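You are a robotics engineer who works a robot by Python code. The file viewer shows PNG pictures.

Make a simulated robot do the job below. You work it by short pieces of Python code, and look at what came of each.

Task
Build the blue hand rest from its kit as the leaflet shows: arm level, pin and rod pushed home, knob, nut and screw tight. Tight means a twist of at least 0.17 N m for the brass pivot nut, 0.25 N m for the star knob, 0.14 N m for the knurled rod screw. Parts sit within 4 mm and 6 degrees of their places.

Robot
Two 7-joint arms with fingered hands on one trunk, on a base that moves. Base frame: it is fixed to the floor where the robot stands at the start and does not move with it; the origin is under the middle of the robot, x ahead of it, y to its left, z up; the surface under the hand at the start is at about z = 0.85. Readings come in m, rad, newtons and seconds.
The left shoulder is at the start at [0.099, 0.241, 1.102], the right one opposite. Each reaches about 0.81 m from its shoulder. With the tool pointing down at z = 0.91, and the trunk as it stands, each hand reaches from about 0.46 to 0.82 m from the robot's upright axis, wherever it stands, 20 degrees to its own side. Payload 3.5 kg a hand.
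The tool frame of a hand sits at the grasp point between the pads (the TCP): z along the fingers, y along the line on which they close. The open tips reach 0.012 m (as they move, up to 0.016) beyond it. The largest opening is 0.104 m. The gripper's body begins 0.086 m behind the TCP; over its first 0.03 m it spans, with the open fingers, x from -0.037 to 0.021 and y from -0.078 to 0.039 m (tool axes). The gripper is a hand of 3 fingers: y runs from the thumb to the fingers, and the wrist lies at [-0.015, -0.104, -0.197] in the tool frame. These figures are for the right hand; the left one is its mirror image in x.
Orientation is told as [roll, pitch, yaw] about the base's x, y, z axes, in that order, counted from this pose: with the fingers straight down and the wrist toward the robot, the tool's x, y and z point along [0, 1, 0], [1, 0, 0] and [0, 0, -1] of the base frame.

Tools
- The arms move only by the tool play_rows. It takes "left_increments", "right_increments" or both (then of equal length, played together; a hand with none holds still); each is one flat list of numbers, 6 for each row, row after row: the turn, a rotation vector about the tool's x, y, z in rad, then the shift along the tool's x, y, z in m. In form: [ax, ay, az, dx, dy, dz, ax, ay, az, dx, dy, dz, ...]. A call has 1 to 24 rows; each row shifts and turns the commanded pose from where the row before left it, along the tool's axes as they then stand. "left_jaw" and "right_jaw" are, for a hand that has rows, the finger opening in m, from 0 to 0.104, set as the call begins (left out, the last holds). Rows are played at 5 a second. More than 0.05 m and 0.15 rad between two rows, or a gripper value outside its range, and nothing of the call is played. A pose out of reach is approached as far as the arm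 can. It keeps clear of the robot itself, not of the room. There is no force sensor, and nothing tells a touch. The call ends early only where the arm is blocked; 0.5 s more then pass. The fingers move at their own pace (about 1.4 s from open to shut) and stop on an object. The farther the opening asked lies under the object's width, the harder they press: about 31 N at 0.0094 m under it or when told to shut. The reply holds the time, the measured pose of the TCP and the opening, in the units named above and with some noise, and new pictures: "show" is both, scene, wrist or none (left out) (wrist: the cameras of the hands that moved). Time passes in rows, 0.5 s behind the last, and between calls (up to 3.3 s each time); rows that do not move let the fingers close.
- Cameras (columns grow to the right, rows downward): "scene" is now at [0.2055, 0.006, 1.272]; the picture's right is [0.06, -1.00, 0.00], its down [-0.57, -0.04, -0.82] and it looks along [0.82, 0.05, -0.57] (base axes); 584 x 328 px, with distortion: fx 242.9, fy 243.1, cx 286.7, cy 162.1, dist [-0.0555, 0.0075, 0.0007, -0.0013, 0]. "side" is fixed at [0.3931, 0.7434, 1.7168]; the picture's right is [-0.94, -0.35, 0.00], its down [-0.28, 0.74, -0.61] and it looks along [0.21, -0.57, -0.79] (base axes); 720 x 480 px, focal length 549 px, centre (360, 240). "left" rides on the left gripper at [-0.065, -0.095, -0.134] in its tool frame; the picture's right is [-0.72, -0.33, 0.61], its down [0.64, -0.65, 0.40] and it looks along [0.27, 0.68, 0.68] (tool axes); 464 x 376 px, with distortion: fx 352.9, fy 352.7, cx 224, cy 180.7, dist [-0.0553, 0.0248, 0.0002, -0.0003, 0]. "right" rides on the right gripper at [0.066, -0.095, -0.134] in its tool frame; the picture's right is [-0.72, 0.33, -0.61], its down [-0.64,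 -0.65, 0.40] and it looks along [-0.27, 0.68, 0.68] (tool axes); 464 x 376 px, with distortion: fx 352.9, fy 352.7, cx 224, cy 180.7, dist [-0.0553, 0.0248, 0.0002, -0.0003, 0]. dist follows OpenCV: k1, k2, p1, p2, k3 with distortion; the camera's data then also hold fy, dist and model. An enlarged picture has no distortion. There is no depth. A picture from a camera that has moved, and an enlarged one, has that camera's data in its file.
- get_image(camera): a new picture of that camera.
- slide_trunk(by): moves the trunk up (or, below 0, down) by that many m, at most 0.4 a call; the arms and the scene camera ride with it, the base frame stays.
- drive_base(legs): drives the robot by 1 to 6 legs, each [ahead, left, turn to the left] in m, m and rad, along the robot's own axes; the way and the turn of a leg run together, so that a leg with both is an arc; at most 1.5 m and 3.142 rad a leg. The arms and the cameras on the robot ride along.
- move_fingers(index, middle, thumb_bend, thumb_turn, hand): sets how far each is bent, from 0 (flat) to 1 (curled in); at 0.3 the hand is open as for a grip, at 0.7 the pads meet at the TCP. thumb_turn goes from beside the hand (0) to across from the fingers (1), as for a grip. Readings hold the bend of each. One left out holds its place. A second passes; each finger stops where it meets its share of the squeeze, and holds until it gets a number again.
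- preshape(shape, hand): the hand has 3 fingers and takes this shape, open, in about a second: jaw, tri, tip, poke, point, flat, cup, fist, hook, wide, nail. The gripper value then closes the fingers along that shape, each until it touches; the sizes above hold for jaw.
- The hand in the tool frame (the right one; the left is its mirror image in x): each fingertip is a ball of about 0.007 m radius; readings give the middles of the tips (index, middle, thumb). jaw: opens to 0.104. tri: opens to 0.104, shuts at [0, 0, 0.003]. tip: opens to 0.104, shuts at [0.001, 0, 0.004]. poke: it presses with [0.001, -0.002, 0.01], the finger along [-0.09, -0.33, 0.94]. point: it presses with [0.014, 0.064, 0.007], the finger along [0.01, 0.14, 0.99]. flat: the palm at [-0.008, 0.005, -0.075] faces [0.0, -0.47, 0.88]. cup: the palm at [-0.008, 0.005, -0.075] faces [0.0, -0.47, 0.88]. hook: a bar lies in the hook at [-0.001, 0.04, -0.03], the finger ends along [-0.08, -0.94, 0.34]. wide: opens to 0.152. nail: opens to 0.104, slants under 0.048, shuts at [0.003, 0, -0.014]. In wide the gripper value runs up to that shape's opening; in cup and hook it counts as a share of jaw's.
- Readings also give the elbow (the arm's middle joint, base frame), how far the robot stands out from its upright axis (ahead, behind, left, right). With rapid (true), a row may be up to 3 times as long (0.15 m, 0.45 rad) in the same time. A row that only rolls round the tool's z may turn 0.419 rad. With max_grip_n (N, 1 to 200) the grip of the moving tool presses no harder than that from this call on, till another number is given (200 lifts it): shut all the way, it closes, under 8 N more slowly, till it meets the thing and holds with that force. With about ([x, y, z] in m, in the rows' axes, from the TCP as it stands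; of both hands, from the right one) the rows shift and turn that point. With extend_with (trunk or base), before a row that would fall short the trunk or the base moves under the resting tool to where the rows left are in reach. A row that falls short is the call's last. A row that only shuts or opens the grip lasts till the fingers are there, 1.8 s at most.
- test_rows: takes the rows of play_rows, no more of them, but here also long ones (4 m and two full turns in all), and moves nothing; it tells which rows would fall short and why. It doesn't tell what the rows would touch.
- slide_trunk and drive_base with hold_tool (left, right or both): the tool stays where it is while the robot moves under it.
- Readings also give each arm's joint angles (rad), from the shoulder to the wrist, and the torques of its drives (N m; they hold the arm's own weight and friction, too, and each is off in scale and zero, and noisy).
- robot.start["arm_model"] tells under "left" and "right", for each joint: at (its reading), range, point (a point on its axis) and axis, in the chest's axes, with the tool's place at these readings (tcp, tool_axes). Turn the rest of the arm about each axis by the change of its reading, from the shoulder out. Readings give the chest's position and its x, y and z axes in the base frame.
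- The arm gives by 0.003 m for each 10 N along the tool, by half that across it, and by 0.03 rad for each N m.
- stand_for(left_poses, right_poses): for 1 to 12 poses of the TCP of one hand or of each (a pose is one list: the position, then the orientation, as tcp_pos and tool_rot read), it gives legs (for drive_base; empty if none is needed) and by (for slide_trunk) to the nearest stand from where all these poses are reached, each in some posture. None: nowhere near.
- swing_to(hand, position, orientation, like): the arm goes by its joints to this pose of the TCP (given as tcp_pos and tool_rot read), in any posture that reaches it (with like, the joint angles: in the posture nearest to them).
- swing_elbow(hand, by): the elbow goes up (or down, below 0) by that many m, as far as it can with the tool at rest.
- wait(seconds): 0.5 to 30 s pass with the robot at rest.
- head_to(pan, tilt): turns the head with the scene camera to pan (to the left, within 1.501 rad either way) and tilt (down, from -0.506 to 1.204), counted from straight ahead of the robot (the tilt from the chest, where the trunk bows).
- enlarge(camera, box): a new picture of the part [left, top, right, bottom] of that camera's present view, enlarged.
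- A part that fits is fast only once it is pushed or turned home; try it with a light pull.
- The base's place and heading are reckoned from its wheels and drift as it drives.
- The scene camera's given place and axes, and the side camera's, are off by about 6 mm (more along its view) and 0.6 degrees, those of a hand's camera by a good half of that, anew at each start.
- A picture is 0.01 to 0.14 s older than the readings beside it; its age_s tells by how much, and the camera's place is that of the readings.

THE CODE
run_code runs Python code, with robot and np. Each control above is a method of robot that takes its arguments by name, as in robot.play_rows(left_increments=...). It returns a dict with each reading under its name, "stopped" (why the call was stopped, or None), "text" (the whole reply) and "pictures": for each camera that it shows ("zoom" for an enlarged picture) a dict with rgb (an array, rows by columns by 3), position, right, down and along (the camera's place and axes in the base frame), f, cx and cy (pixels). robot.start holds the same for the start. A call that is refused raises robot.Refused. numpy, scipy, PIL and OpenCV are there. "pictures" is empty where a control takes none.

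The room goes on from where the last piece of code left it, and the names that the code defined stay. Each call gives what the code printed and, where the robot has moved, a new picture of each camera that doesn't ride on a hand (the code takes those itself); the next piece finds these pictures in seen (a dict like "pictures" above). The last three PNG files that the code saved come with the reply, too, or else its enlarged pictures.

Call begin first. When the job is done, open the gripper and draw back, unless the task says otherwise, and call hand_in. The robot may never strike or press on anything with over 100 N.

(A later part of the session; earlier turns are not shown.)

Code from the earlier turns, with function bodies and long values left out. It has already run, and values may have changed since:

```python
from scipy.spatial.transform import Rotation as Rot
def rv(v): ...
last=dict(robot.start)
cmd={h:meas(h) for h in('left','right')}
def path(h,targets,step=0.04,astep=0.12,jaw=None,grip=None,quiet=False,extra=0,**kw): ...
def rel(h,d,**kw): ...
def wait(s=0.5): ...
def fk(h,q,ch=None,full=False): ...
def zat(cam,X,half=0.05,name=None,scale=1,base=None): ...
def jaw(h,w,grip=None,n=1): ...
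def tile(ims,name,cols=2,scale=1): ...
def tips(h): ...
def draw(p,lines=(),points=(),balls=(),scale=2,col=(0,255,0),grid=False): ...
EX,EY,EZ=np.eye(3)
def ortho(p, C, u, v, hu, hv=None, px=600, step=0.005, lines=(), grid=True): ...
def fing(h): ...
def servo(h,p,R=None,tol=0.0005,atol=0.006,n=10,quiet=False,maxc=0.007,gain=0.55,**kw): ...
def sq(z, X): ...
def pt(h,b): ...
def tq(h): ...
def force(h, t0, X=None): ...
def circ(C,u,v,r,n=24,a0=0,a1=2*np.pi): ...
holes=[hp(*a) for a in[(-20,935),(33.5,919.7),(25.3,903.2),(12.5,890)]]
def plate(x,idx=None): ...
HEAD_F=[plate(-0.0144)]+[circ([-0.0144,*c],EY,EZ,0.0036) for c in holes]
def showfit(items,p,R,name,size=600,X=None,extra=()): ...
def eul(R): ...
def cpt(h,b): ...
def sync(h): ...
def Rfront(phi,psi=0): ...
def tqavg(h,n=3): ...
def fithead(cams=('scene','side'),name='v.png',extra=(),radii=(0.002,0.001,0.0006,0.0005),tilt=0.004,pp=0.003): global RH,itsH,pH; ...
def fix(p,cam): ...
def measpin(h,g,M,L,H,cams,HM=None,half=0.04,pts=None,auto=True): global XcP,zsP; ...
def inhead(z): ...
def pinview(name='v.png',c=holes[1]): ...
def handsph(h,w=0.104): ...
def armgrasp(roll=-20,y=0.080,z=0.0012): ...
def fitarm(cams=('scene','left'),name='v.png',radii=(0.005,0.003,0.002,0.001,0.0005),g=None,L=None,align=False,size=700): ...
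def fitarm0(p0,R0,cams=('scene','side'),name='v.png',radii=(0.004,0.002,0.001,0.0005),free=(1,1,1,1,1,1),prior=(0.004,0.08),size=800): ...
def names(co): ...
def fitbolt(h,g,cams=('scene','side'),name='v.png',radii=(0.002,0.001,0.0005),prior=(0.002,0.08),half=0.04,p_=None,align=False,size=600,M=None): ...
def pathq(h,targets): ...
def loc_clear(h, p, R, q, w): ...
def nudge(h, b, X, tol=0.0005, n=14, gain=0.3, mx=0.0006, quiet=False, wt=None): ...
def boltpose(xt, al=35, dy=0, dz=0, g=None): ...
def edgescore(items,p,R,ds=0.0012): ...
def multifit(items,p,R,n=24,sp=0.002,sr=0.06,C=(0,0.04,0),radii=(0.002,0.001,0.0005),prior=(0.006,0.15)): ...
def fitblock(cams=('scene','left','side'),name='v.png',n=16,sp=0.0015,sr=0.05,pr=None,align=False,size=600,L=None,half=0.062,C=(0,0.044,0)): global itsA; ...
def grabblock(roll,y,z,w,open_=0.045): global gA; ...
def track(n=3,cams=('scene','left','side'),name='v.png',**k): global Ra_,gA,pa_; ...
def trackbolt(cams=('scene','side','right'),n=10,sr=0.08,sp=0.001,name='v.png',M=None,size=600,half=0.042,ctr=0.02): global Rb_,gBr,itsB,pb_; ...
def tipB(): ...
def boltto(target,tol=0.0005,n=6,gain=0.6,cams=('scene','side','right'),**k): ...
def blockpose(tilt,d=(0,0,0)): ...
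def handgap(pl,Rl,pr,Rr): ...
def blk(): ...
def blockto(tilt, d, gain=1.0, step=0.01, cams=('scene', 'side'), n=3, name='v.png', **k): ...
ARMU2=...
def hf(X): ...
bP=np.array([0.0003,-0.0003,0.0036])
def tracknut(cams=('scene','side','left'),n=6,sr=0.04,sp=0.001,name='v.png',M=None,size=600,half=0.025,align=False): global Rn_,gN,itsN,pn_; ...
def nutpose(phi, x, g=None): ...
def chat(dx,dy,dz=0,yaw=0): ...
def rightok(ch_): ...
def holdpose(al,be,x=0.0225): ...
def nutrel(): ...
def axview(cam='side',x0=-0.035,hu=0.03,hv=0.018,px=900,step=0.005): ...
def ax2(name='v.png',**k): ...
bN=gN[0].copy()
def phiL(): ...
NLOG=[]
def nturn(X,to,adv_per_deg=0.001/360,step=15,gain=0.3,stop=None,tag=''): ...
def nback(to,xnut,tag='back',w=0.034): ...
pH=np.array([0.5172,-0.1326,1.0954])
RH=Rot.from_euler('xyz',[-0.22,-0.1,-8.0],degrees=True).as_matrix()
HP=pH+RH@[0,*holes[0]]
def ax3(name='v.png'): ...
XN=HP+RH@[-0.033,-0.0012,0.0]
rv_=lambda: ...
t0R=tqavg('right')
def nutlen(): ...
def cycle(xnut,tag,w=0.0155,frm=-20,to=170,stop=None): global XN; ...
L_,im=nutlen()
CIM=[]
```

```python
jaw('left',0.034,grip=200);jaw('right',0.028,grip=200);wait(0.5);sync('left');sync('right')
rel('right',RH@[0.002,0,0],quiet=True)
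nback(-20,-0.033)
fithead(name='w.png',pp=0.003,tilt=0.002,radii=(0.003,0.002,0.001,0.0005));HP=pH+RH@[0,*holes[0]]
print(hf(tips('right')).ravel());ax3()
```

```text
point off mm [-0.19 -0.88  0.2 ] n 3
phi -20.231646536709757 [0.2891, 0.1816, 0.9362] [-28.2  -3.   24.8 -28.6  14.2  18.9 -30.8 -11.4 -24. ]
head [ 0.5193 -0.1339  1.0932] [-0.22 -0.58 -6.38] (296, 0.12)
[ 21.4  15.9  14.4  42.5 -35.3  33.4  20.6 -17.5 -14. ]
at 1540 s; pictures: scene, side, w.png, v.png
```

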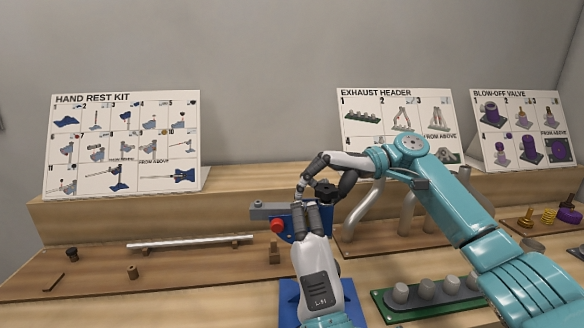

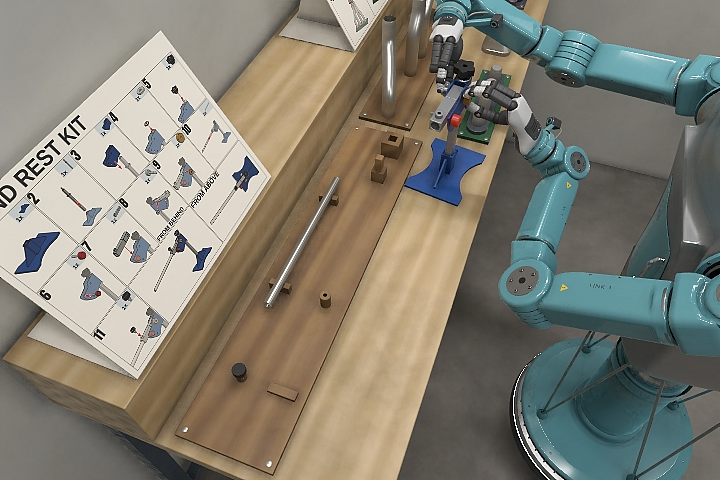

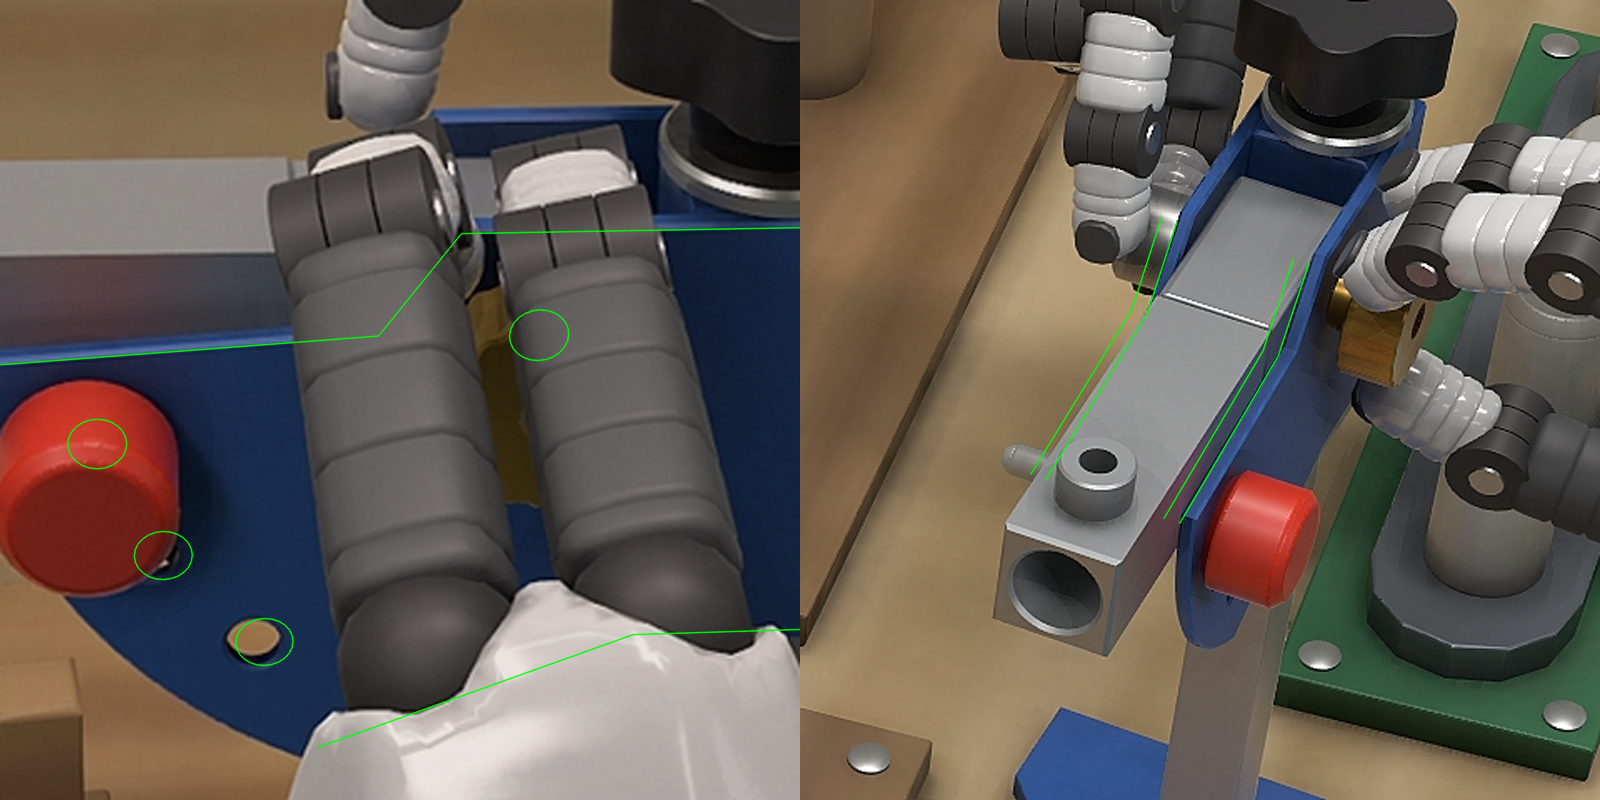

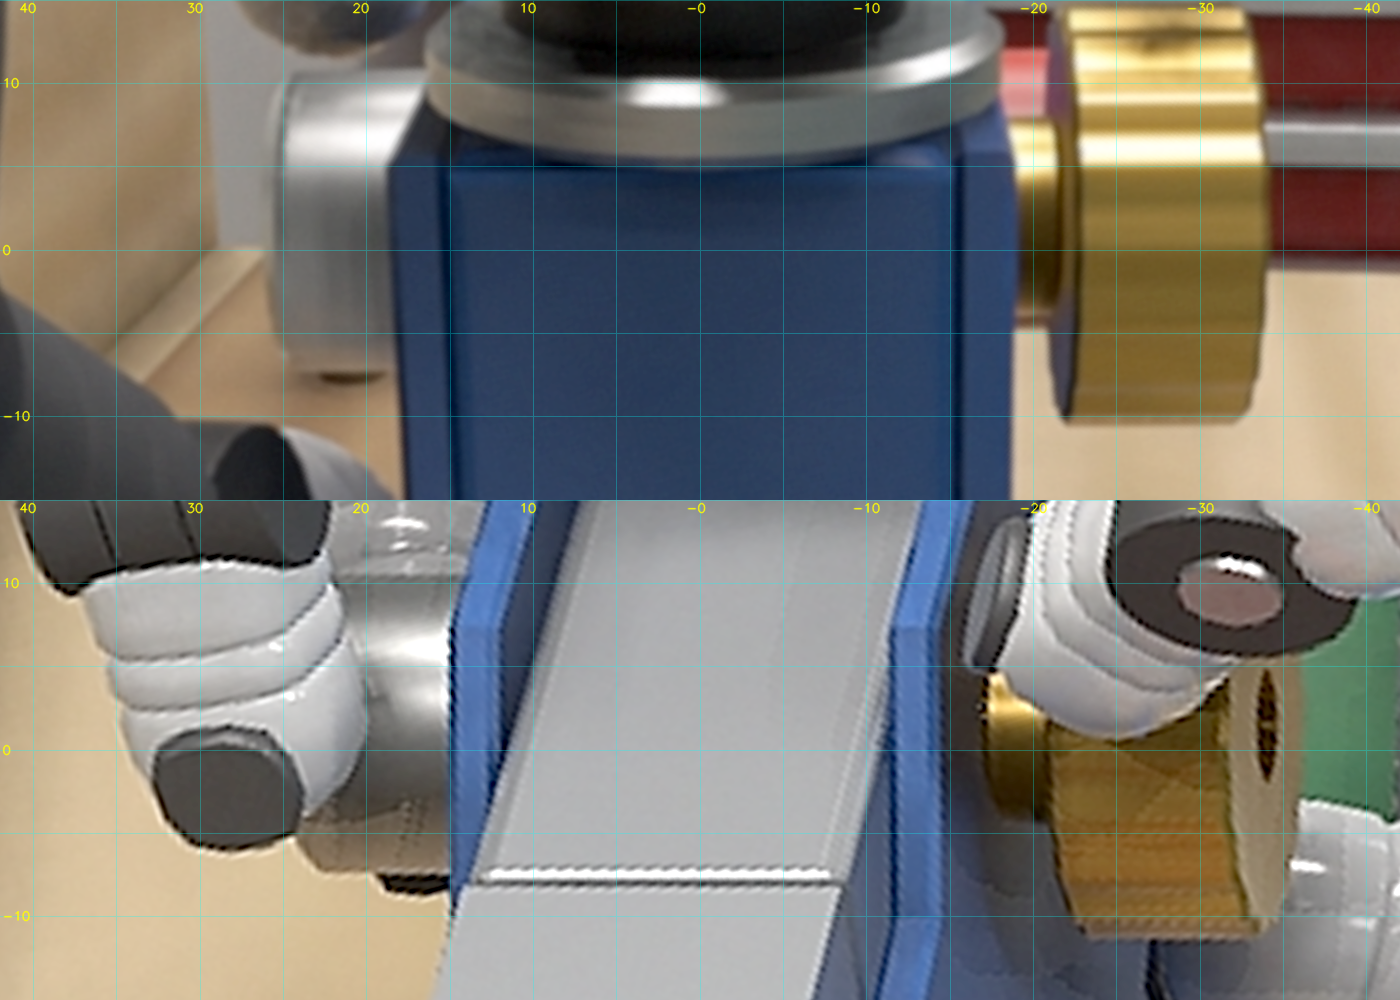

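```python
OFFB=np.array([0,holes[0][0]-0.0002,holes[0][1]-0.0006])
sh=lambda L:[l+OFFB for l in L]
ASM={'side':[plate(-0.0144,[0,1,2]),plate(-0.0114,[1,2]),plate(0.0144,[1,2]),plate(0.0114,[1,2])]+sh([ARMU2[0],ARMU2[2],np.array([[0.011,0.1,0.011],[0.011,0.1,-0.011],[-0.011,0.1,-0.011],[-0.011,0.1,0.011]])]),
     'scene':[HEAD_F[0]]+[circ([-0.0144,*holes[3]],EY,EZ,0.0038)]+sh(ARMU2[:3])}
def fitasm(cams=('scene','side'),name='v.png',n=8,sp=0.0015,sr=0.015,p_=None,R_=None,apply=True):
    global pH,RH,HP
    p_=pH if p_ is None else p_;R_=RH if R_ is None else R_
    it=[(zat(c,p_+R_@[0,0.06,-0.03],0.07),ASM.get(c,ASM['scene'])) for c in cams]
    p,R,q=multifit(it,p_,R_,n,sp,sr,C=(0,0.06,-0.02),prior=(0.005,np.array([0.01,0.01,0.06])))
    print('head',p,eul(R),q)
    if name: showfit(it,p,R,name,X=p+R@[0,0.06,-0.025],size=850)
    if apply: pH,RH=p,R;HP=pH+RH@[0,*holes[0]]
print(len(HEAD_F),[l.shape for l in HEAD_F])
fitasm(p_=np.array([0.5145,-0.1326,1.0955]),R_=Rot.from_euler('xyz',[-0.2,-0.5,-7.0],degrees=True).as_matrix(),n=14)
```

```text
5 [(7, 3), (25, 3), (25, 3), (25, 3), (25, 3)]
scores [610, 609, 609, 608, 606, 576, 542, 424]
head [ 0.5157 -0.1326  1.0954] [-0.27 -0.61 -6.69] (675, 0.02)
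at 1540 s; pictures: v.png
```

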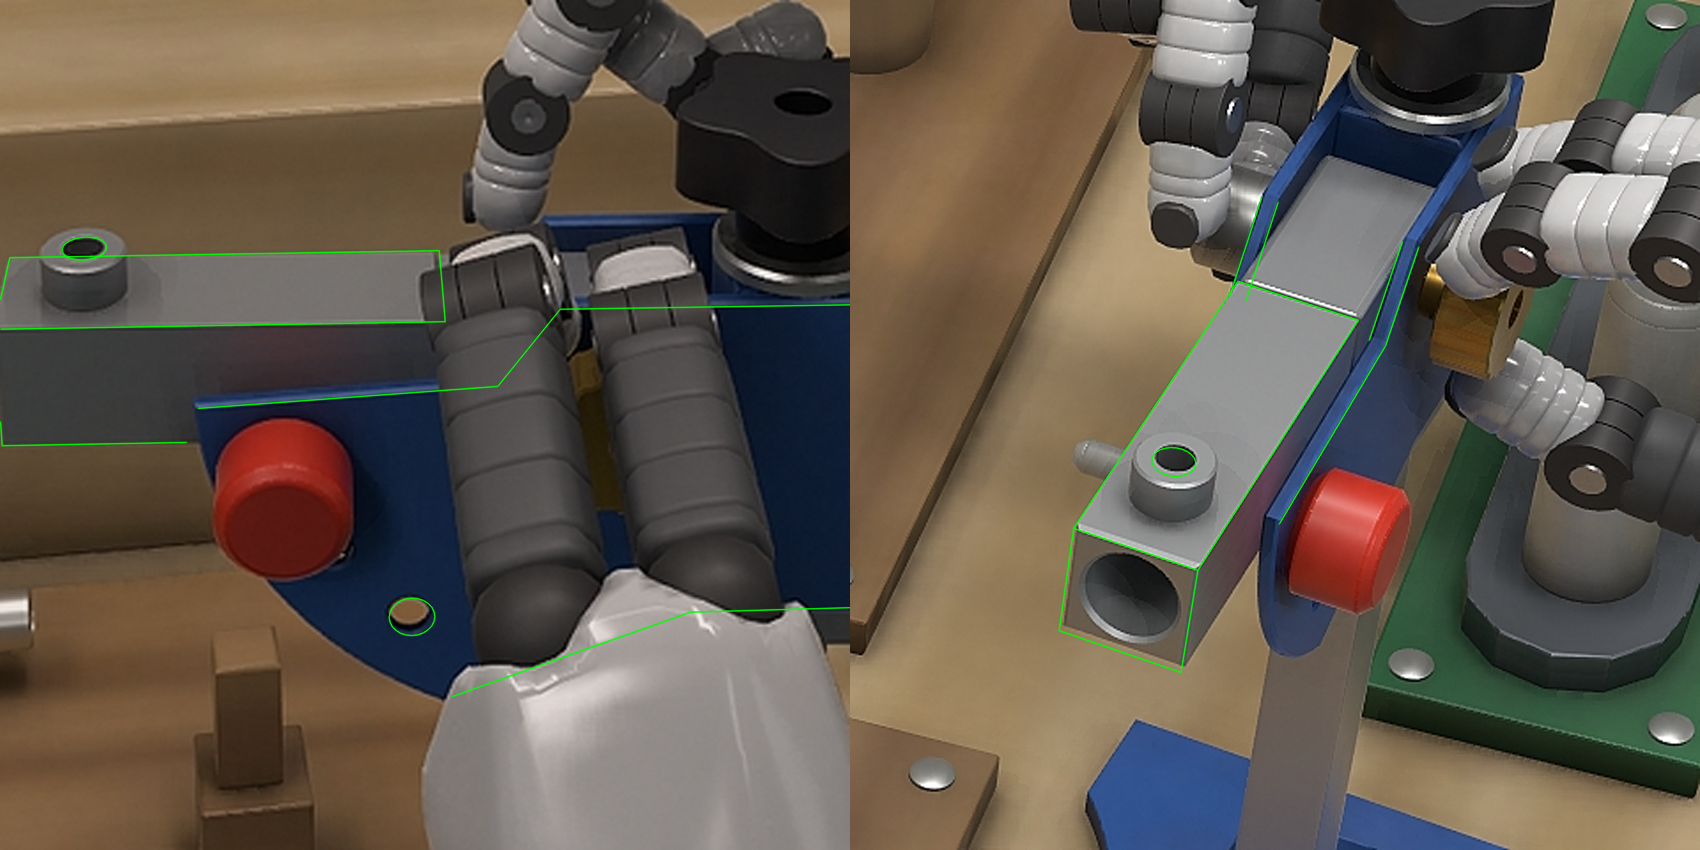

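```python
Ph,Rh=holdpose(42,15,0.0228)
servo('right',Ph,Rh,tol=0.001,n=3,quiet=True);nudge('right',bP,HP+RH@[0.0228,-0.0003,-0.0003],n=6,gain=0.45,mx=0.001,tol=0.0006);print(hf(tips('right')).ravel())
Rt=RH@Rfront(-20);XN=HP+RH@[-0.0322,-0.0012,0.0]
servo('left',XN-Rt@bN,Rt,tol=0.001,n=3,quiet=True);nudge('left',bN,XN,tol=0.0007,n=5,gain=0.45,mx=0.001);print(hf(tips('left')).ravel())
ax3('w.png')
for h_ in('left','right'):
    p_,R_,P_,A_=fk(h_,last[h_+'_joint angles'],full=True);print(h_,'twist->tau',(A_@RH[:,0]).round(2),'lever',np.linalg.norm(np.cross(A_,HP-P_),axis=1).round(3))
B=[L for L in NLOG if L['tag'] in('a3','a4','a5','a6','a7','a8')]
phs=np.array([L['phi'] for L in B]);TL=np.array([L['tl'] for L in B])
for a_ in(-5,9,24,38,53,68,82,97,111,126,141,155,170):
    m_=abs(phs-a_)<4;q_=np.array([L['ql'] for L in B])[m_].mean(0);A_=fk('left',q_,full=True)[3]
    print(a_,TL[m_].mean(0).round(2),'sd',TL[m_].std(0).round(2),'sens',(A_@RH[:,0])[4:].round(2))
```

```text
point off mm [-0.05 -0.49  0.13] n 2
[ 22.6  14.8  13.4  45.  -35.7  32.5  23.  -18.5 -15.1]
point off mm [-0.44 -0.1  -0.51] n 2
[-27.9  -2.   23.8 -28.2  15.2  17.9 -30.3 -10.3 -25. ]
left twist->tau [ 0.12  0.59 -0.8  -0.59 -0.03  0.6  -0.8 ] lever [0.471 0.526 0.388 0.319 0.253 0.248 0.055]
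right twist->tau [ 0.12 -0.32  0.91 -0.06  0.86  0.47 -0.21] lever [0.471 0.476 0.329 0.24  0.229 0.234 0.055]
-5 [11.37 -4.6   3.96  3.5  -0.81  0.27 -0.02] sd [0.3  0.28 0.29 0.33 0.14 0.07 0.05] sens [ 0.03  0.59 -0.8 ]
9 [11.79 -3.71  4.53  3.25 -0.86  0.15  0.  ] sd [0.31 0.29 0.24 0.29 0.18 0.05 0.02] sens [ 0.06  0.58 -0.8 ]
24 [12.13 -3.04  5.02  2.87 -1.03  0.   -0.02] sd [0.63 0.55 0.22 0.49 0.2  0.12 0.03] sens [ 0.09  0.54 -0.8 ]
38 [12.95 -2.59  5.72  2.76 -1.18 -0.04 -0.06] sd [0.38 0.82 0.25 0.2  0.27 0.09 0.04] sens [ 0.11  0.48 -0.79]
53 [13.46 -2.12  5.9   2.17 -1.14 -0.08 -0.08] sd [0.52 0.78 0.53 0.4  0.28 0.1  0.03] sens [ 0.13  0.4  -0.79]
68 [13.6  -1.45  6.32  1.47 -1.31 -0.07 -0.12] sd [0.47 0.59 0.48 0.32 0.22 0.16 0.03] sens [ 0.14  0.31 -0.79]
82 [13.84 -1.28  6.1   0.44 -1.25 -0.14 -0.15] sd [0.49 0.59 0.57 0.45 0.18 0.17 0.05] sens [ 0.14  0.22 -0.79]
97 [13.32 -0.32  5.96 -0.7  -1.19 -0.23 -0.16] sd [0.48 0.81 0.39 0.37 0.28 0.17 0.05] sens [ 0.11  0.12 -0.79]
111 [13.1   0.84  5.61 -1.73 -1.12 -0.37 -0.15] sd [0.59 0.46 0.42 0.37 0.2  0.23 0.06] sens [ 0.06  0.02 -0.79]
126 [12.48  1.6   4.66 -2.59 -0.9  -0.3  -0.18] sd [0.52 0.42 0.48 0.27 0.11 0.22 0.04] sens [-0.01 -0.09 -0.79]
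141 [11.94  2.97  3.9  -3.17 -0.92 -0.37 -0.2 ] sd [0.49 0.47 0.36 0.35 0.1  0.2  0.03] sens [-0.09 -0.24 -0.79]
155 [11.29  2.77  3.57 -3.11 -0.86 -0.11 -0.15] sd [0.4  0.37 0.25 0.28 0.11 0.24 0.03] sens [-0.09 -0.42 -0.79]
170 [11.51  2.9   3.5  -2.75 -0.87 -0.08 -0.13] sd [0.31 0.47 0.26 0.39 0.15 0.18 0.02] sens [-0.06 -0.53 -0.79]
at 1546 s; pictures: scene, side, w.png
```

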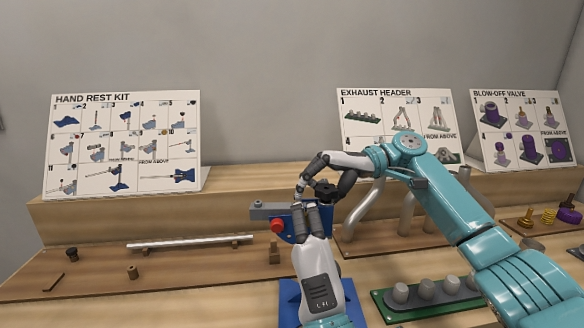

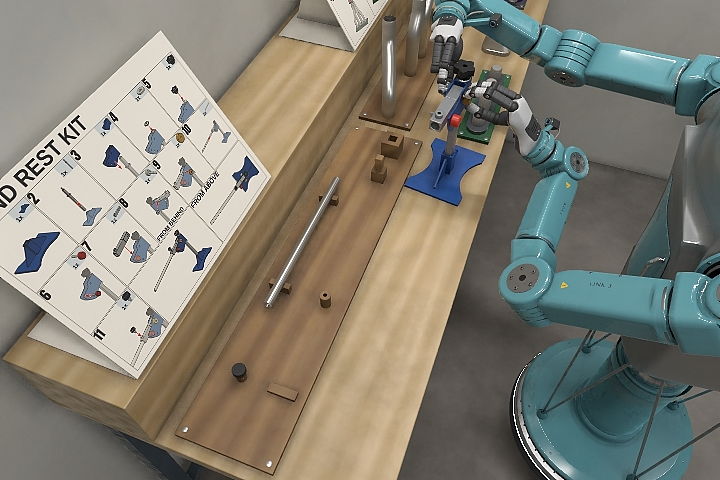

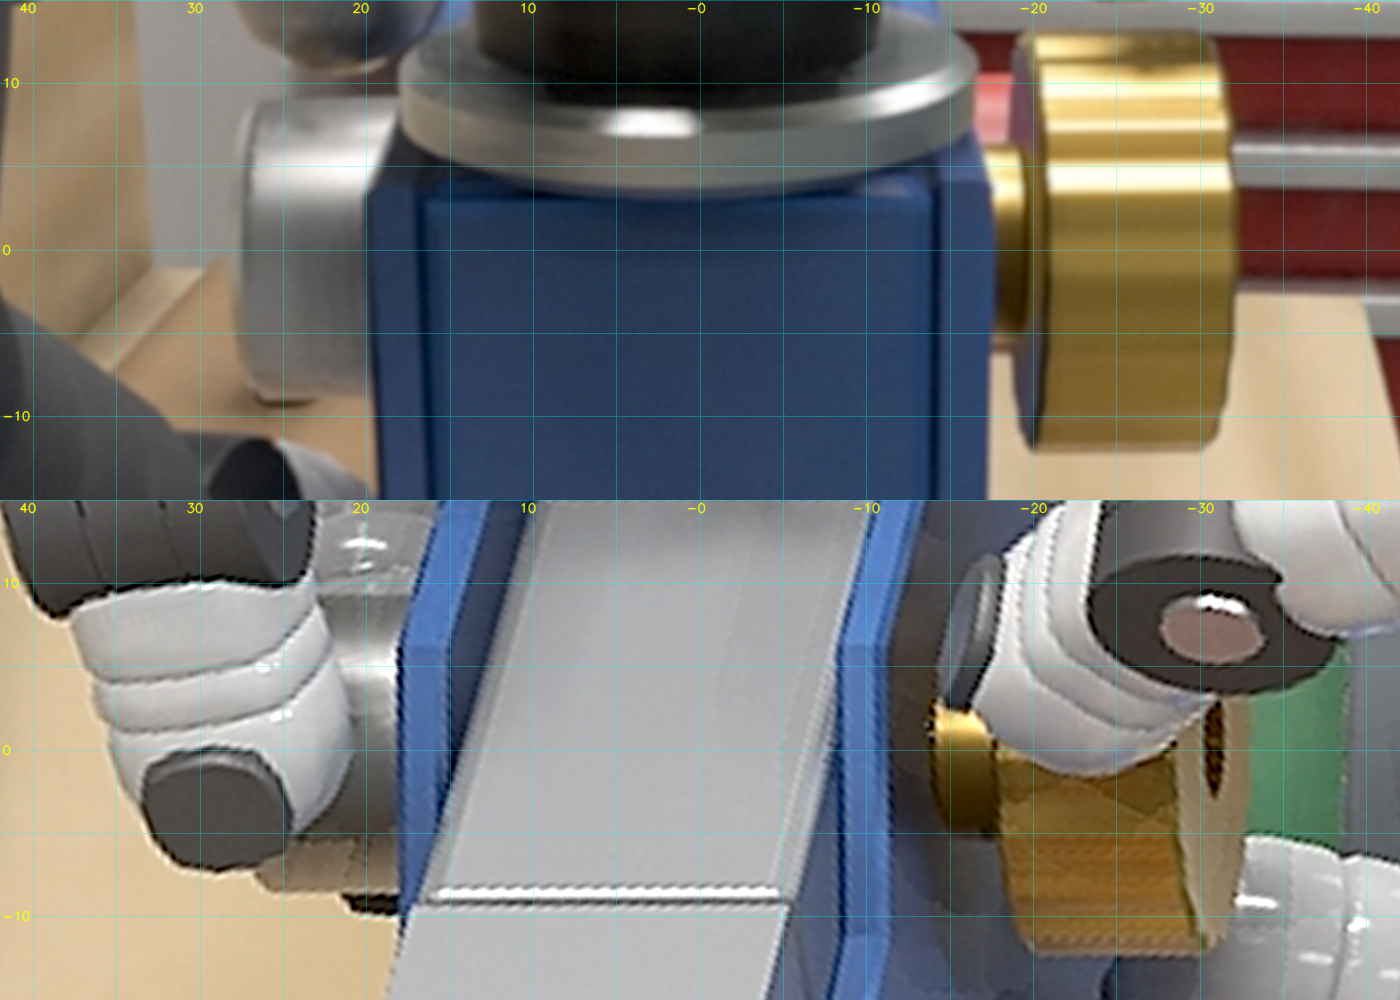

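```python
PHB=[-20,-5,9,24,38,53,68,82,97,111,126,141,155,170];T7B=[-0.03,-0.02,0,-0.02,-0.06,-0.08,-0.12,-0.15,-0.16,-0.16,-0.18,-0.19,-0.16,-0.13]
twist=lambda L:-(L['tl'][6]-np.interp(L['phi'],PHB,T7B))/0.8
rel('left',RH@[0.0012,0,0.0004],quiet=True,extra=1);XN=HP+RH@[-0.031,-0.0012,0.0]
jaw('right',0.0,grip=22);jaw('left',0.014,grip=200);fing('right');fing('left');print(hf(tips('right')).ravel(),hf(tips('left')).ravel())
t0R=tqavg('right');n0=len(NLOG)
stp=lambda L:len(NLOG)>n0+1 and min(twist(NLOG[-1]),twist(NLOG[-2]))>0.28
nturn(XN,170,step=7.5,adv_per_deg=0.0005/360,tag='t1',stop=stp)
print([(round(L['phi']),round(twist(L),2)) for L in NLOG[n0:]])
print([((L['tr']-t0R)[4:]).round(2).tolist() for L in NLOG[n0:][-8:]])
fing('right');fing('left');ax3()
```

```text
right w 0.0106 tips [  0.6  12.4   3.3  -8.3  -3.  -58.7  -0.1 -14.1   2.5] bend [0.65, 1.0, 0.65, 1.0]
left w 0.0185 tips [ -7.7  15.3   2.4   8.8  16.1   3.3   0.4 -15.8   1.5] bend [0.64, 0.64, 0.62, 1.0]
[ 22.6   8.7   8.6  47.3 -41.3  41.   23.4 -11.4  -8.7] [-28.2  -3.6  15.9 -27.4  12.2  11.  -29.1  -6.6 -16.1]
[-13 t7 -0.06 f0.0 r7 0.13 e[-0.  0. -0.]] [-5 t7 -0.03 f0.0 r7 0.15 e[-0. -0. -0.]] [3 t7 -0.06 f0.0 r7 0.12 e[ 0. -1. -0.]] [10 t7 -0.01 f0.0 r7 0.13 e[ 0. -1. -0.]] [18 t7 -0.07 f0.0 r7 0.14 e[ 0. -1. -0.]] [26 t7 -0.06 f0.0 r7 0.16 e[ 0. -1. -0.]] [33 t7 -0.08 f0.2 r7 0.13 e[-1.  2.  0.]] [41 t7 -0.12 f0.2 r7 0.14 e[-1.  2.  0.]] [48 t7 -0.09 f-1.6 r7 0.07 e[ 1. -1.  2.]] [56 t7 -0.08 f-2.0 r7 0.12 e[0. 1. 1.]] [64 t7 -0.18 f0.6 r7 0.09 e[0. 1. 1.]] [71 t7 -0.09 f-2.0 r7 0.11 e[0. 1. 0.]] [79 t7 -0.08 f-2.0 r7 0.14 e[0. 1. 0.]] [86 t7 -0.03 f-1.0 r7 0.12 e[-0.  1.  0.]] [94 t7 -0.11 f-0.2 r7 0.08 e[-0.  0.  0.]] [101 t7 -0.08 f-0.5 r7 0.12 e[ 1. -0.  1.]] [109 t7 0.00 f-1.3 r7 0.07 e[ 0.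 -1.  1.]] [117 t7 -0.04 f-1.0 r7 0.09 e[ 0. -0.  0.]] [124 t7 -0.03 f-1.0 r7 0.15 e[ 0. -0.  0.]] [132 t7 -0.12 f-1.0 r7 0.10 e[-1. -1. -0.]] [139 t7 -0.09 f-0.9 r7 0.16 e[-0. -1. -1.]] [147 t7 -0.11 f0.9 r7 0.13 e[-1. -1. -1.]] [155 t7 -0.13 f0.9 r7 0.13 e[-0. -1. -0.]] [162 t7 -0.15 f0.9 r7 0.09 e[-1. -1. -0.]] [170 t7 -0.21 f0.9 r7 0.13 e[ 0. -0.  0.]] 
[(-13, np.float64(0.04)), (-5, np.float64(0.01)), (3, np.float64(0.06)), (10, np.float64(0.01)), (18, np.float64(0.07)), (26, np.float64(0.04)), (33, np.float64(0.04)), (41, np.float64(0.07)), (48, np.float64(0.02)), (56, np.float64(-0.01)), (64, np.float64(0.09)), (71, np.float64(-0.05)), (79, np.float64(-0.08)), (86, np.float64(-0.15)), (94, np.float64(-0.06)), (101, np.float64(-0.1)), (109, np.float64(-0.2)), (117, np.float64(-0.16)), (124, np.float64(-0.18)), (132, np.float64(-0.08)), (139, np.float64(-0.12)), (147, np.float64(-0.08)), (155, np.float64(-0.04)), (162, np.float64(0.01)), (170, np.float64(0.1))]
[[-0.08, 0.18, -0.04], [-0.12, 0.29, 0.02], [0.02, 0.37, -0.03], [-0.04, 0.23, 0.03], [-0.01, 0.29, -0.0], [-0.07, 0.19, -0.0], [-0.03, 0.38, -0.04], [-0.25, 0.29, -0.0]]
right w 0.01 tips [  0.9  11.7   3.5  -8.3  -3.  -58.7  -0.2 -15.3   3.1] bend [0.66, 1.0, 0.65, 1.0]
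left w 0.0193 tips [ -8.4  15.4   3.6   8.6  15.4   3.3  -1.3 -15.9   2.9] bend [0.64, 0.65, 0.62, 1.0]
at 1572 s; pictures: scene, side, v.png
```

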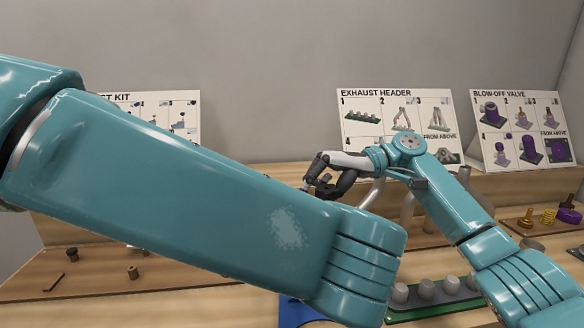

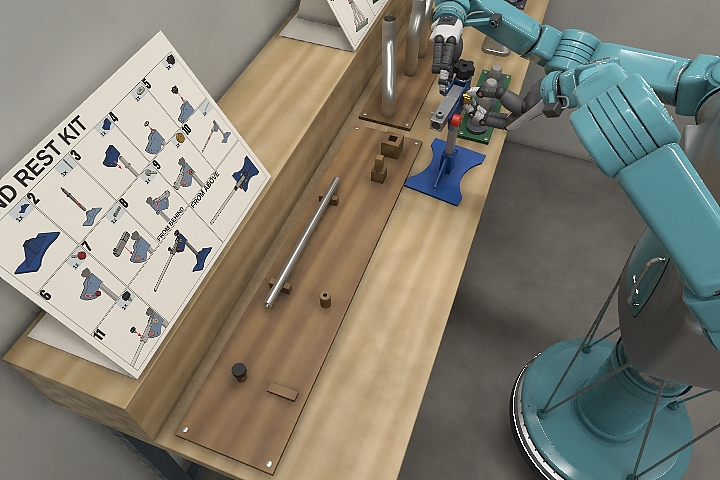

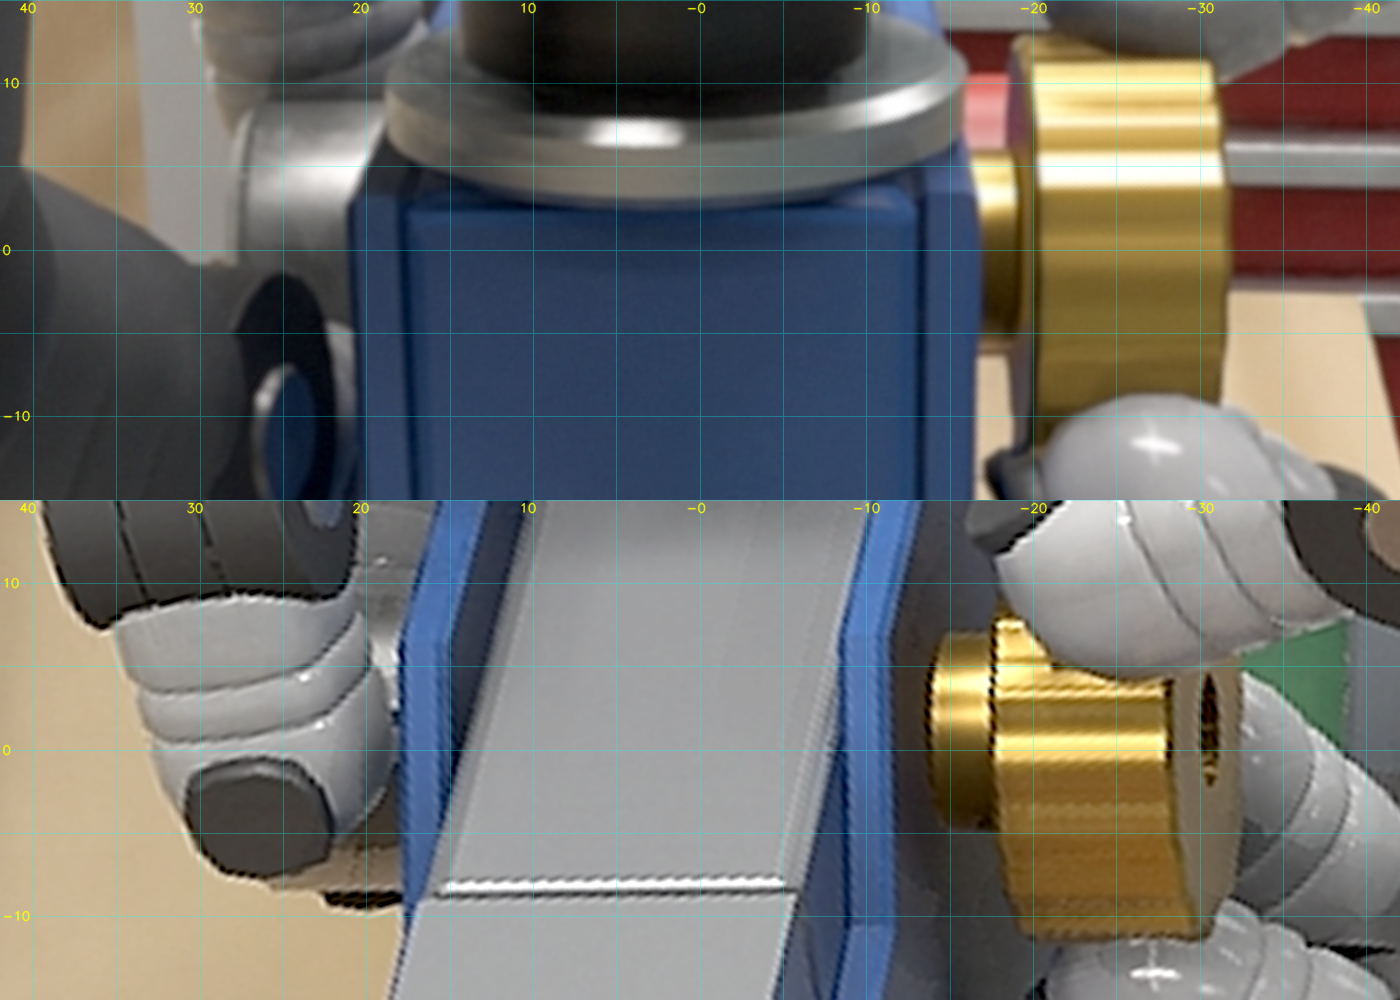

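```python
B=[L for L in NLOG if L['tag'] in('a3','a4','a5','a6','a7','a8')]
phs=np.array([L['phi'] for L in B]);TL=np.array([L['tl'] for L in B])
PH2=np.array([-5,9,24,38,53,68,82,97,111,126,141,155,170]);TB=np.array([TL[abs(phs-a_)<4].mean(0) for a_ in PH2])
TBs=TB.copy();TBs[1:-1]=0.25*TB[:-2]+0.5*TB[1:-1]+0.25*TB[2:]
def twist2(L,full=False):
    dt=L['tl']-np.array([np.interp(L['phi'],PH2,TBs[:,j]) for j in range(7)])
    p,R,P,A=fk('left',L['ql'],full=True);X=HP+RH@[-0.025,0,0]
    J=np.hstack([np.cross(A,X-P)@RH,A@RH]);W=1/np.array([0.45,0.45,0.3,0.25,0.1,0.06,0.025])
    M=np.vstack([J*W[:,None],np.diag([1/4]*3+[1/1.0,1/0.04,1/0.04])])
    w=np.linalg.lstsq(M,np.r_[dt*W,np.zeros(6)],rcond=None)[0]
    return w if full else w[3]
for tag in('a5','a7','a8','t1'):
    print(tag,np.array([twist2(L) for L in NLOG if L['tag']==tag]).round(2))
for L in NLOG[-14:]: print(round(L['phi']),twist2(L,True).round(2))
```

```text
a5 [ 0.03 -0.04  0.   -0.05 -0.04 -0.01 -0.03  0.02 -0.04 -0.    0.02 -0.04  0.05]
a7 [ 0.03  0.03  0.05 -0.06 -0.02  0.07  0.05  0.02 -0.07  0.01  0.05 -0.02 -0.02]
a8 [-0.07  0.01 -0.07  0.03 -0.06  0.05 -0.   -0.01 -0.02  0.06  0.01  0.01 -0.01]
t1 [ 0.02  0.    0.06 -0.01  0.07  0.05  0.01  0.    0.02  0.04  0.09  0.    0.03 -0.06  0.06  0.04 -0.01  0.12  0.11  0.13  0.12  0.16  0.13  0.12  0.2 ]
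71 [-0.84  0.48 -1.07  0.    0.01  0.01]
79 [-2.1   0.09 -1.52  0.03  0.01 -0.  ]
86 [-2.9   0.32 -1.2  -0.06 -0.    0.01]
94 [-2.96 -0.29 -1.44  0.06  0.01 -0.  ]
101 [-3.3   0.18 -1.75  0.04  0.    0.01]
109 [-1.15 -1.12 -3.33 -0.01 -0.01  0.  ]
117 [-0.23 -2.73 -5.63  0.12  0.    0.01]
124 [-1.93 -0.09 -5.17  0.11 -0.01  0.01]
132 [-0.17 -2.33 -4.89  0.13  0.   -0.01]
139 [ 0.85 -1.23 -6.06  0.12  0.    0.  ]
147 [ 0.83 -1.08 -6.69  0.16  0.01 -0.  ]
155 [ 0.13 -0.31 -5.03  0.13  0.   -0.  ]
162 [ 0.32 -0.48 -4.69  0.12  0.01 -0.  ]
170 [-1.79  0.42 -2.43  0.2   0.   -0.  ]
at 1572 s; pictures: none, as the robot has not moved
```

```python
def ntight(to,lim,step=5,tag='t',need=2):
    ax=RH[:,0];n0=len(NLOG);c=np.zeros(3)
    while phiL()<to:
        p,R=cmd['left'];Xc=cpt('left',bN);Q=rv(ax*np.radians(step))
        r=path('left',[(Xc+Q@(p-Xc)+c,Q@R)],astep=0.149,quiet=True,extra=1)
        L=dict(tag=tag,phi=phiL(),tl=tqavg('left',1) if False else tq('left'),tr=tq('right'),ql=np.array(last['left_joint angles']),fl=np.array(last['left_fingertips']),fr=np.array(last['right_fingertips']));NLOG.append(L)
        w=twist2(L,True);c=RH@np.clip(-0.00012*w[:3],-0.0005,0.0005)
        print(round(L['phi']),'twist %.2f'%w[3],'F',w[:3].round(1),'t7 %.2f'%L['tl'][6],'fing',(L['fl'][:,0]*1000).round(1),'rfing',(L['fr'][[0,2]]*1000).ravel().round(1),'r5',(L['tr']-t0R)[4].round(2))
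        if r.get('stopped') or (len(NLOG)-n0>=need and min(twist2(l_) for l_ in NLOG[-need:])>lim): break
nback(-5,-0.0312);fing('right')
jaw('left',0.0135,grip=200);fing('left');print(hf(tips('left')).ravel());t0R=tqavg('right')
im0=axview('right',x0=0.0,hu=0.042,hv=0.015,px=1400)[0]
ntight(120,0.3,tag='t2');ax3()
```

```text
point off mm [ 0.27 -0.09  0.15] n 0
phi -5.194973556929145 [0.2694, 0.199, 0.9085] [-26.9  -7.3  24.  -26.4   8.4  22.8 -27.8  -4.3 -25.4]
right w 0.01 tips [  0.5  11.7   4.2  -8.3  -3.  -58.7   0.9 -13.7   3. ] bend [0.65, 1.0, 0.65, 1.0]
left w 0.0189 tips [ -8.7  13.    3.6  10.1  17.6   3.6   0.3 -16.    1.9] bend [0.67, 0.63, 0.62, 1.0]
[-28.1  -9.5  12.5 -28.1   9.7  15.4 -29.8  -3.  -17.2]
0 twist -0.04 F [-2.8  1.9 -1.2] t7 -0.07 fing [-7.7  8.9 -1.2] rfing [  0.5  11.7   4.2   0.9 -13.7   3. ] r5 -0.02
5 twist -0.01 F [-3.4  1.8 -1.3] t7 -0.08 fing [-7.7 10.1 -2. ] rfing [  0.5  11.7   4.2   0.9 -13.7   3. ] r5 -0.03
10 twist 0.05 F [-2.1  1.3  2. ] t7 -0.10 fing [-7.7  9.8 -2. ] rfing [  0.5  11.7   4.2   0.9 -13.7   3. ] r5 0.09
15 twist 0.10 F [-1.8  0.8 -0.2] t7 -0.12 fing [-8.1  8.  -1.7] rfing [  0.5  11.7   4.2   0.9 -13.7   3. ] r5 0.18
20 twist 0.18 F [-1.   0.5  1.3] t7 -0.20 fing [-8.1  8.  -1.2] rfing [  0.5  11.7   4.2   0.9 -13.7   3. ] r5 0.18
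25 twist 0.21 F [-1.4  1.1  1.1] t7 -0.25 fing [-8.1  8.3  0.2] rfing [  0.5  11.7   4.2   0.9 -13.7   3. ] r5 0.21
30 twist 0.15 F [-3.2  2.5  1.3] t7 -0.26 fing [-8.1  8.6  0.2] rfing [  0.5  11.7   4.2   0.9 -13.7   3. ] r5 0.27
35 twist 0.21 F [-0.3  1.2  1.2] t7 -0.28 fing [-8.1  8.6  0.2] rfing [  0.5  11.7   4.2   0.9 -13.7   3. ] r5 0.31
40 twist 0.15 F [-0.   0.1  2.4] t7 -0.22 fing [-8.1  8.6  0.1] rfing [  0.5  11.7   4.2   0.9 -13.7   3. ] r5 0.19
45 twist 0.24 F [-0.9  0.7  2.1] t7 -0.32 fing [-8.1  8.2 -0.2] rfing [  0.5  11.7   4.2   0.9 -13.7   3. ] r5 0.18
50 twist 0.24 F [0.3 0.2 3.8] t7 -0.37 fing [-8.1  8.2 -0.2] rfing [  0.5  11.7   4.2   0.9 -13.7   3. ] r5 0.24
54 twist 0.19 F [-1.5  0.9  2.2] t7 -0.31 fing [-8.1  8.2 -0.2] rfing [  0.5  11.7   4.2   0.9 -13.7   3. ] r5 0.23
60 twist 0.15 F [ 0.8 -0.8  3.3] t7 -0.29 fing [-8.1  8.9  0.6] rfing [  0.5  11.7   4.2   0.9 -13.7   3. ] r5 0.2
65 twist 0.18 F [-0.9 -0.8  1.4] t7 -0.27 fing [-8.3  8.9  0.6] rfing [  0.5  11.7   4.2   0.1 -15.9   2.8] r5 0.23
70 twist 0.21 F [ 0.2 -1.7 -0.7] t7 -0.22 fing [-9.   8.8  3.5] rfing [  1.   10.3   3.7   0.1 -15.9   2.8] r5 0.21
75 twist 0.15 F [ 0.7 -2.4 -1.3] t7 -0.15 fing [-9.   8.8  0.7] rfing [  1.   10.3   3.7   0.1 -15.9   2.8] r5 0.23
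79 twist 0.15 F [-0.4 -0.9 -1.4] t7 -0.18 fing [-9.   8.2  0. ] rfing [  1.   10.3   3.7   0.1 -15.9   2.8] r5 0.22
85 twist 0.05 F [ 0.6 -2.5  0.2] t7 -0.16 fing [-9.   8.2 -0.4] rfing [  1.   10.3   3.7   0.1 -15.9   2.8] r5 0.18
90 twist 0.19 F [ 1.2 -3.2 -1.4] t7 -0.21 fing [-9.   8.2 -0.4] rfing [  1.   10.3   3.7   0.1 -15.9   2.8] r5 0.13
95 twist 0.18 F [-0.7 -3.3 -2.1] t7 -0.18 fing [-9.   9.6  1. ] rfing [  1.   10.3   3.7   0.1 -15.9   2.8] r5 0.09
100 twist 0.18 F [-1.1 -1.2 -2.1] t7 -0.19 fing [-9.5  9.6  1. ] rfing [  1.   10.3   3.7   0.1 -15.9   2.8] r5 0.05
105 twist 0.21 F [ 0.3 -1.4 -3.2] t7 -0.19 fing [-9.5 10.  -0.2] rfing [  1.   10.3   3.7   0.1 -15.9   2.8] r5 0.15
109 twist 0.17 F [-1.3 -0.9 -2.8] t7 -0.16 fing [-8.3 10.  -2. ] rfing [  1.   10.3   3.7   0.1 -15.9   2.8] r5 0.17
114 twist 0.17 F [-1.5  0.9 -4.4] t7 -0.10 fing [-9.   9.5  4.8] rfing [  1.2  12.4   4.2   0.1 -15.9   2.8] r5 0.07
120 twist 0.17 F [ 1.1 -0.7 -5.6] t7 -0.10 fing [-9.   8.6  3.5] rfing [  1.2  12.4   4.2   0.1 -15.9   2.8] r5 0.2
125 twist 0.13 F [-0.5  1.4 -5.4] t7 -0.04 fing [-7.8  8.6  1.2] rfing [  1.2  12.4   4.2   0.3 -13.8   3. ] r5 0.1
at 1602 s; pictures: scene, side, v.png
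```

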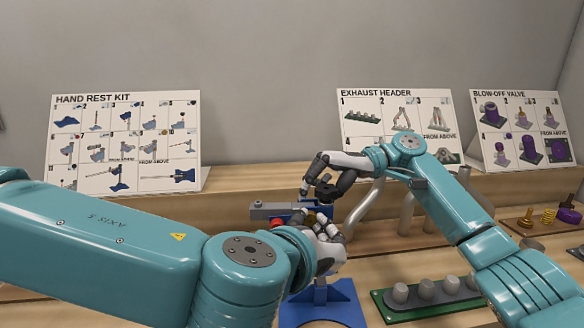

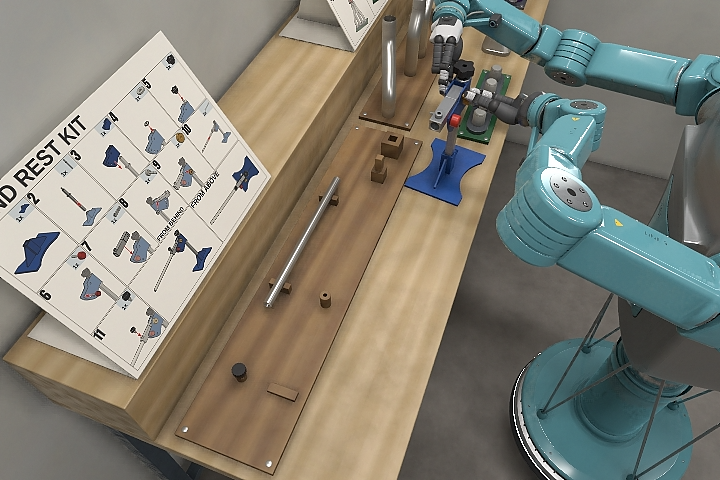

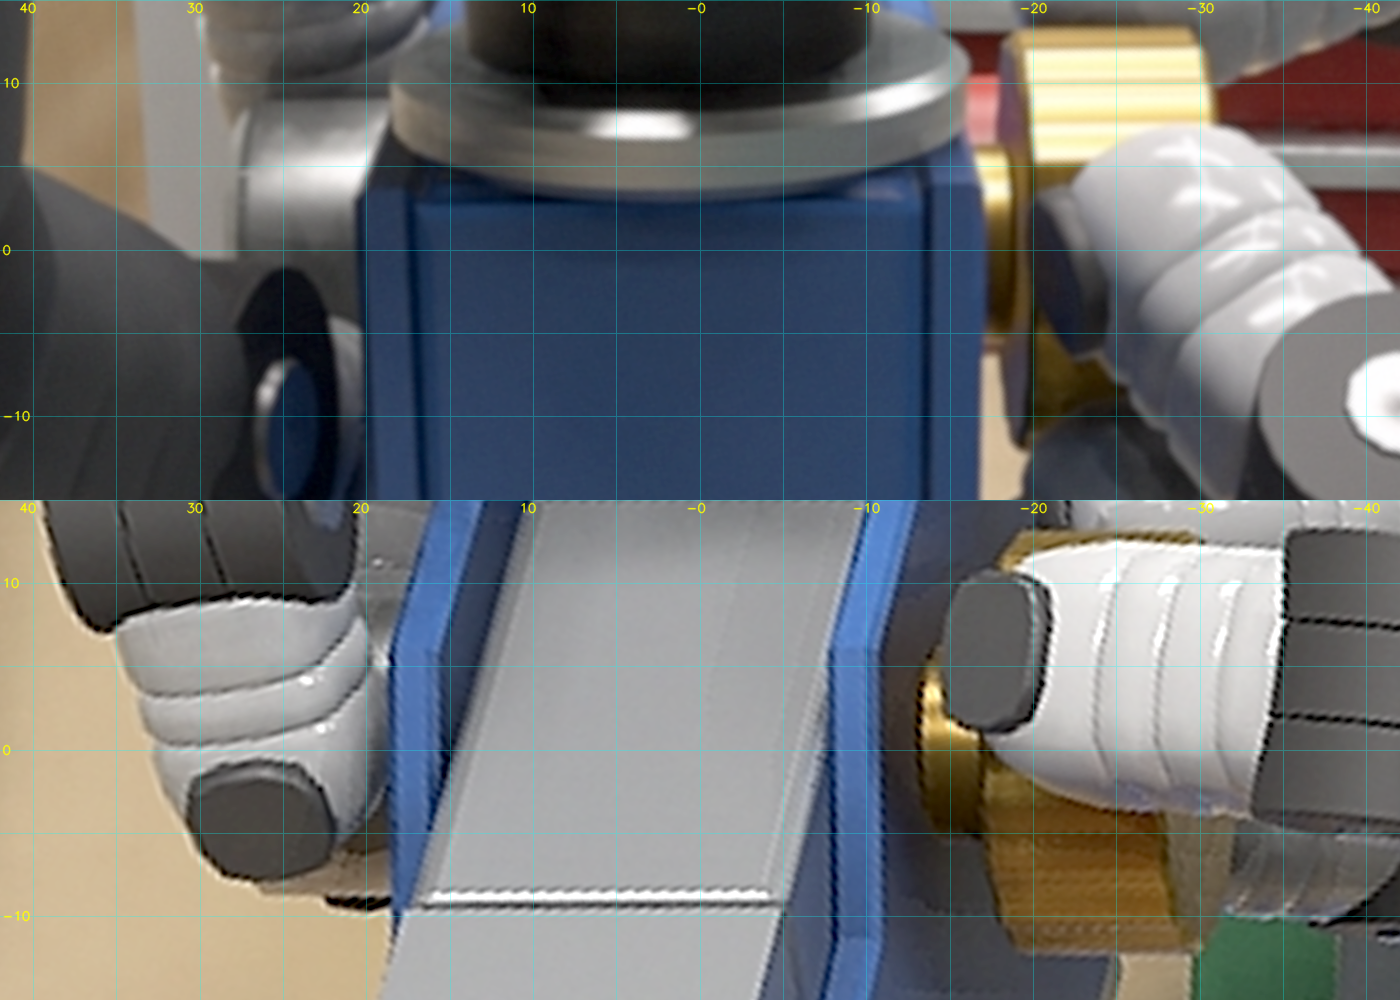

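```python
def closeups():
    a=sq(zat('left',HP+RH@[-0.028,0,0],0.016),HP+RH@[-0.028,0,0]);b=sq(zat('right',HP+RH@[0.022,0,0],0.012),HP+RH@[0.022,0,0])
    return [draw(a,scale=560/a['rgb'].shape[0]),draw(b,scale=560/b['rgb'].shape[0])]
c0=closeups();ntight(phiL()+4,0.4,step=8,tag='t2');c1=closeups();ntight(phiL()+4,0.4,step=8,tag='t2');c2=closeups()
tile([c0[0],c1[0],c2[0],c0[1],c1[1],c2[1]],'v.png',3)
```

```text
132 twist 0.14 F [-1.5  3.7 -6. ] t7 0.01 fing [-8.   8.9  3. ] rfing [  1.2  12.4   4.2   0.3 -13.8   3. ] r5 0.07
141 twist 0.04 F [-1.4  2.1 -4.7] t7 0.01 fing [-8.   8.6  1.4] rfing [  1.2  12.4   4.2   0.3 -13.8   3. ] r5 0.08
at 1604 s; pictures: scene, side, v.png
```

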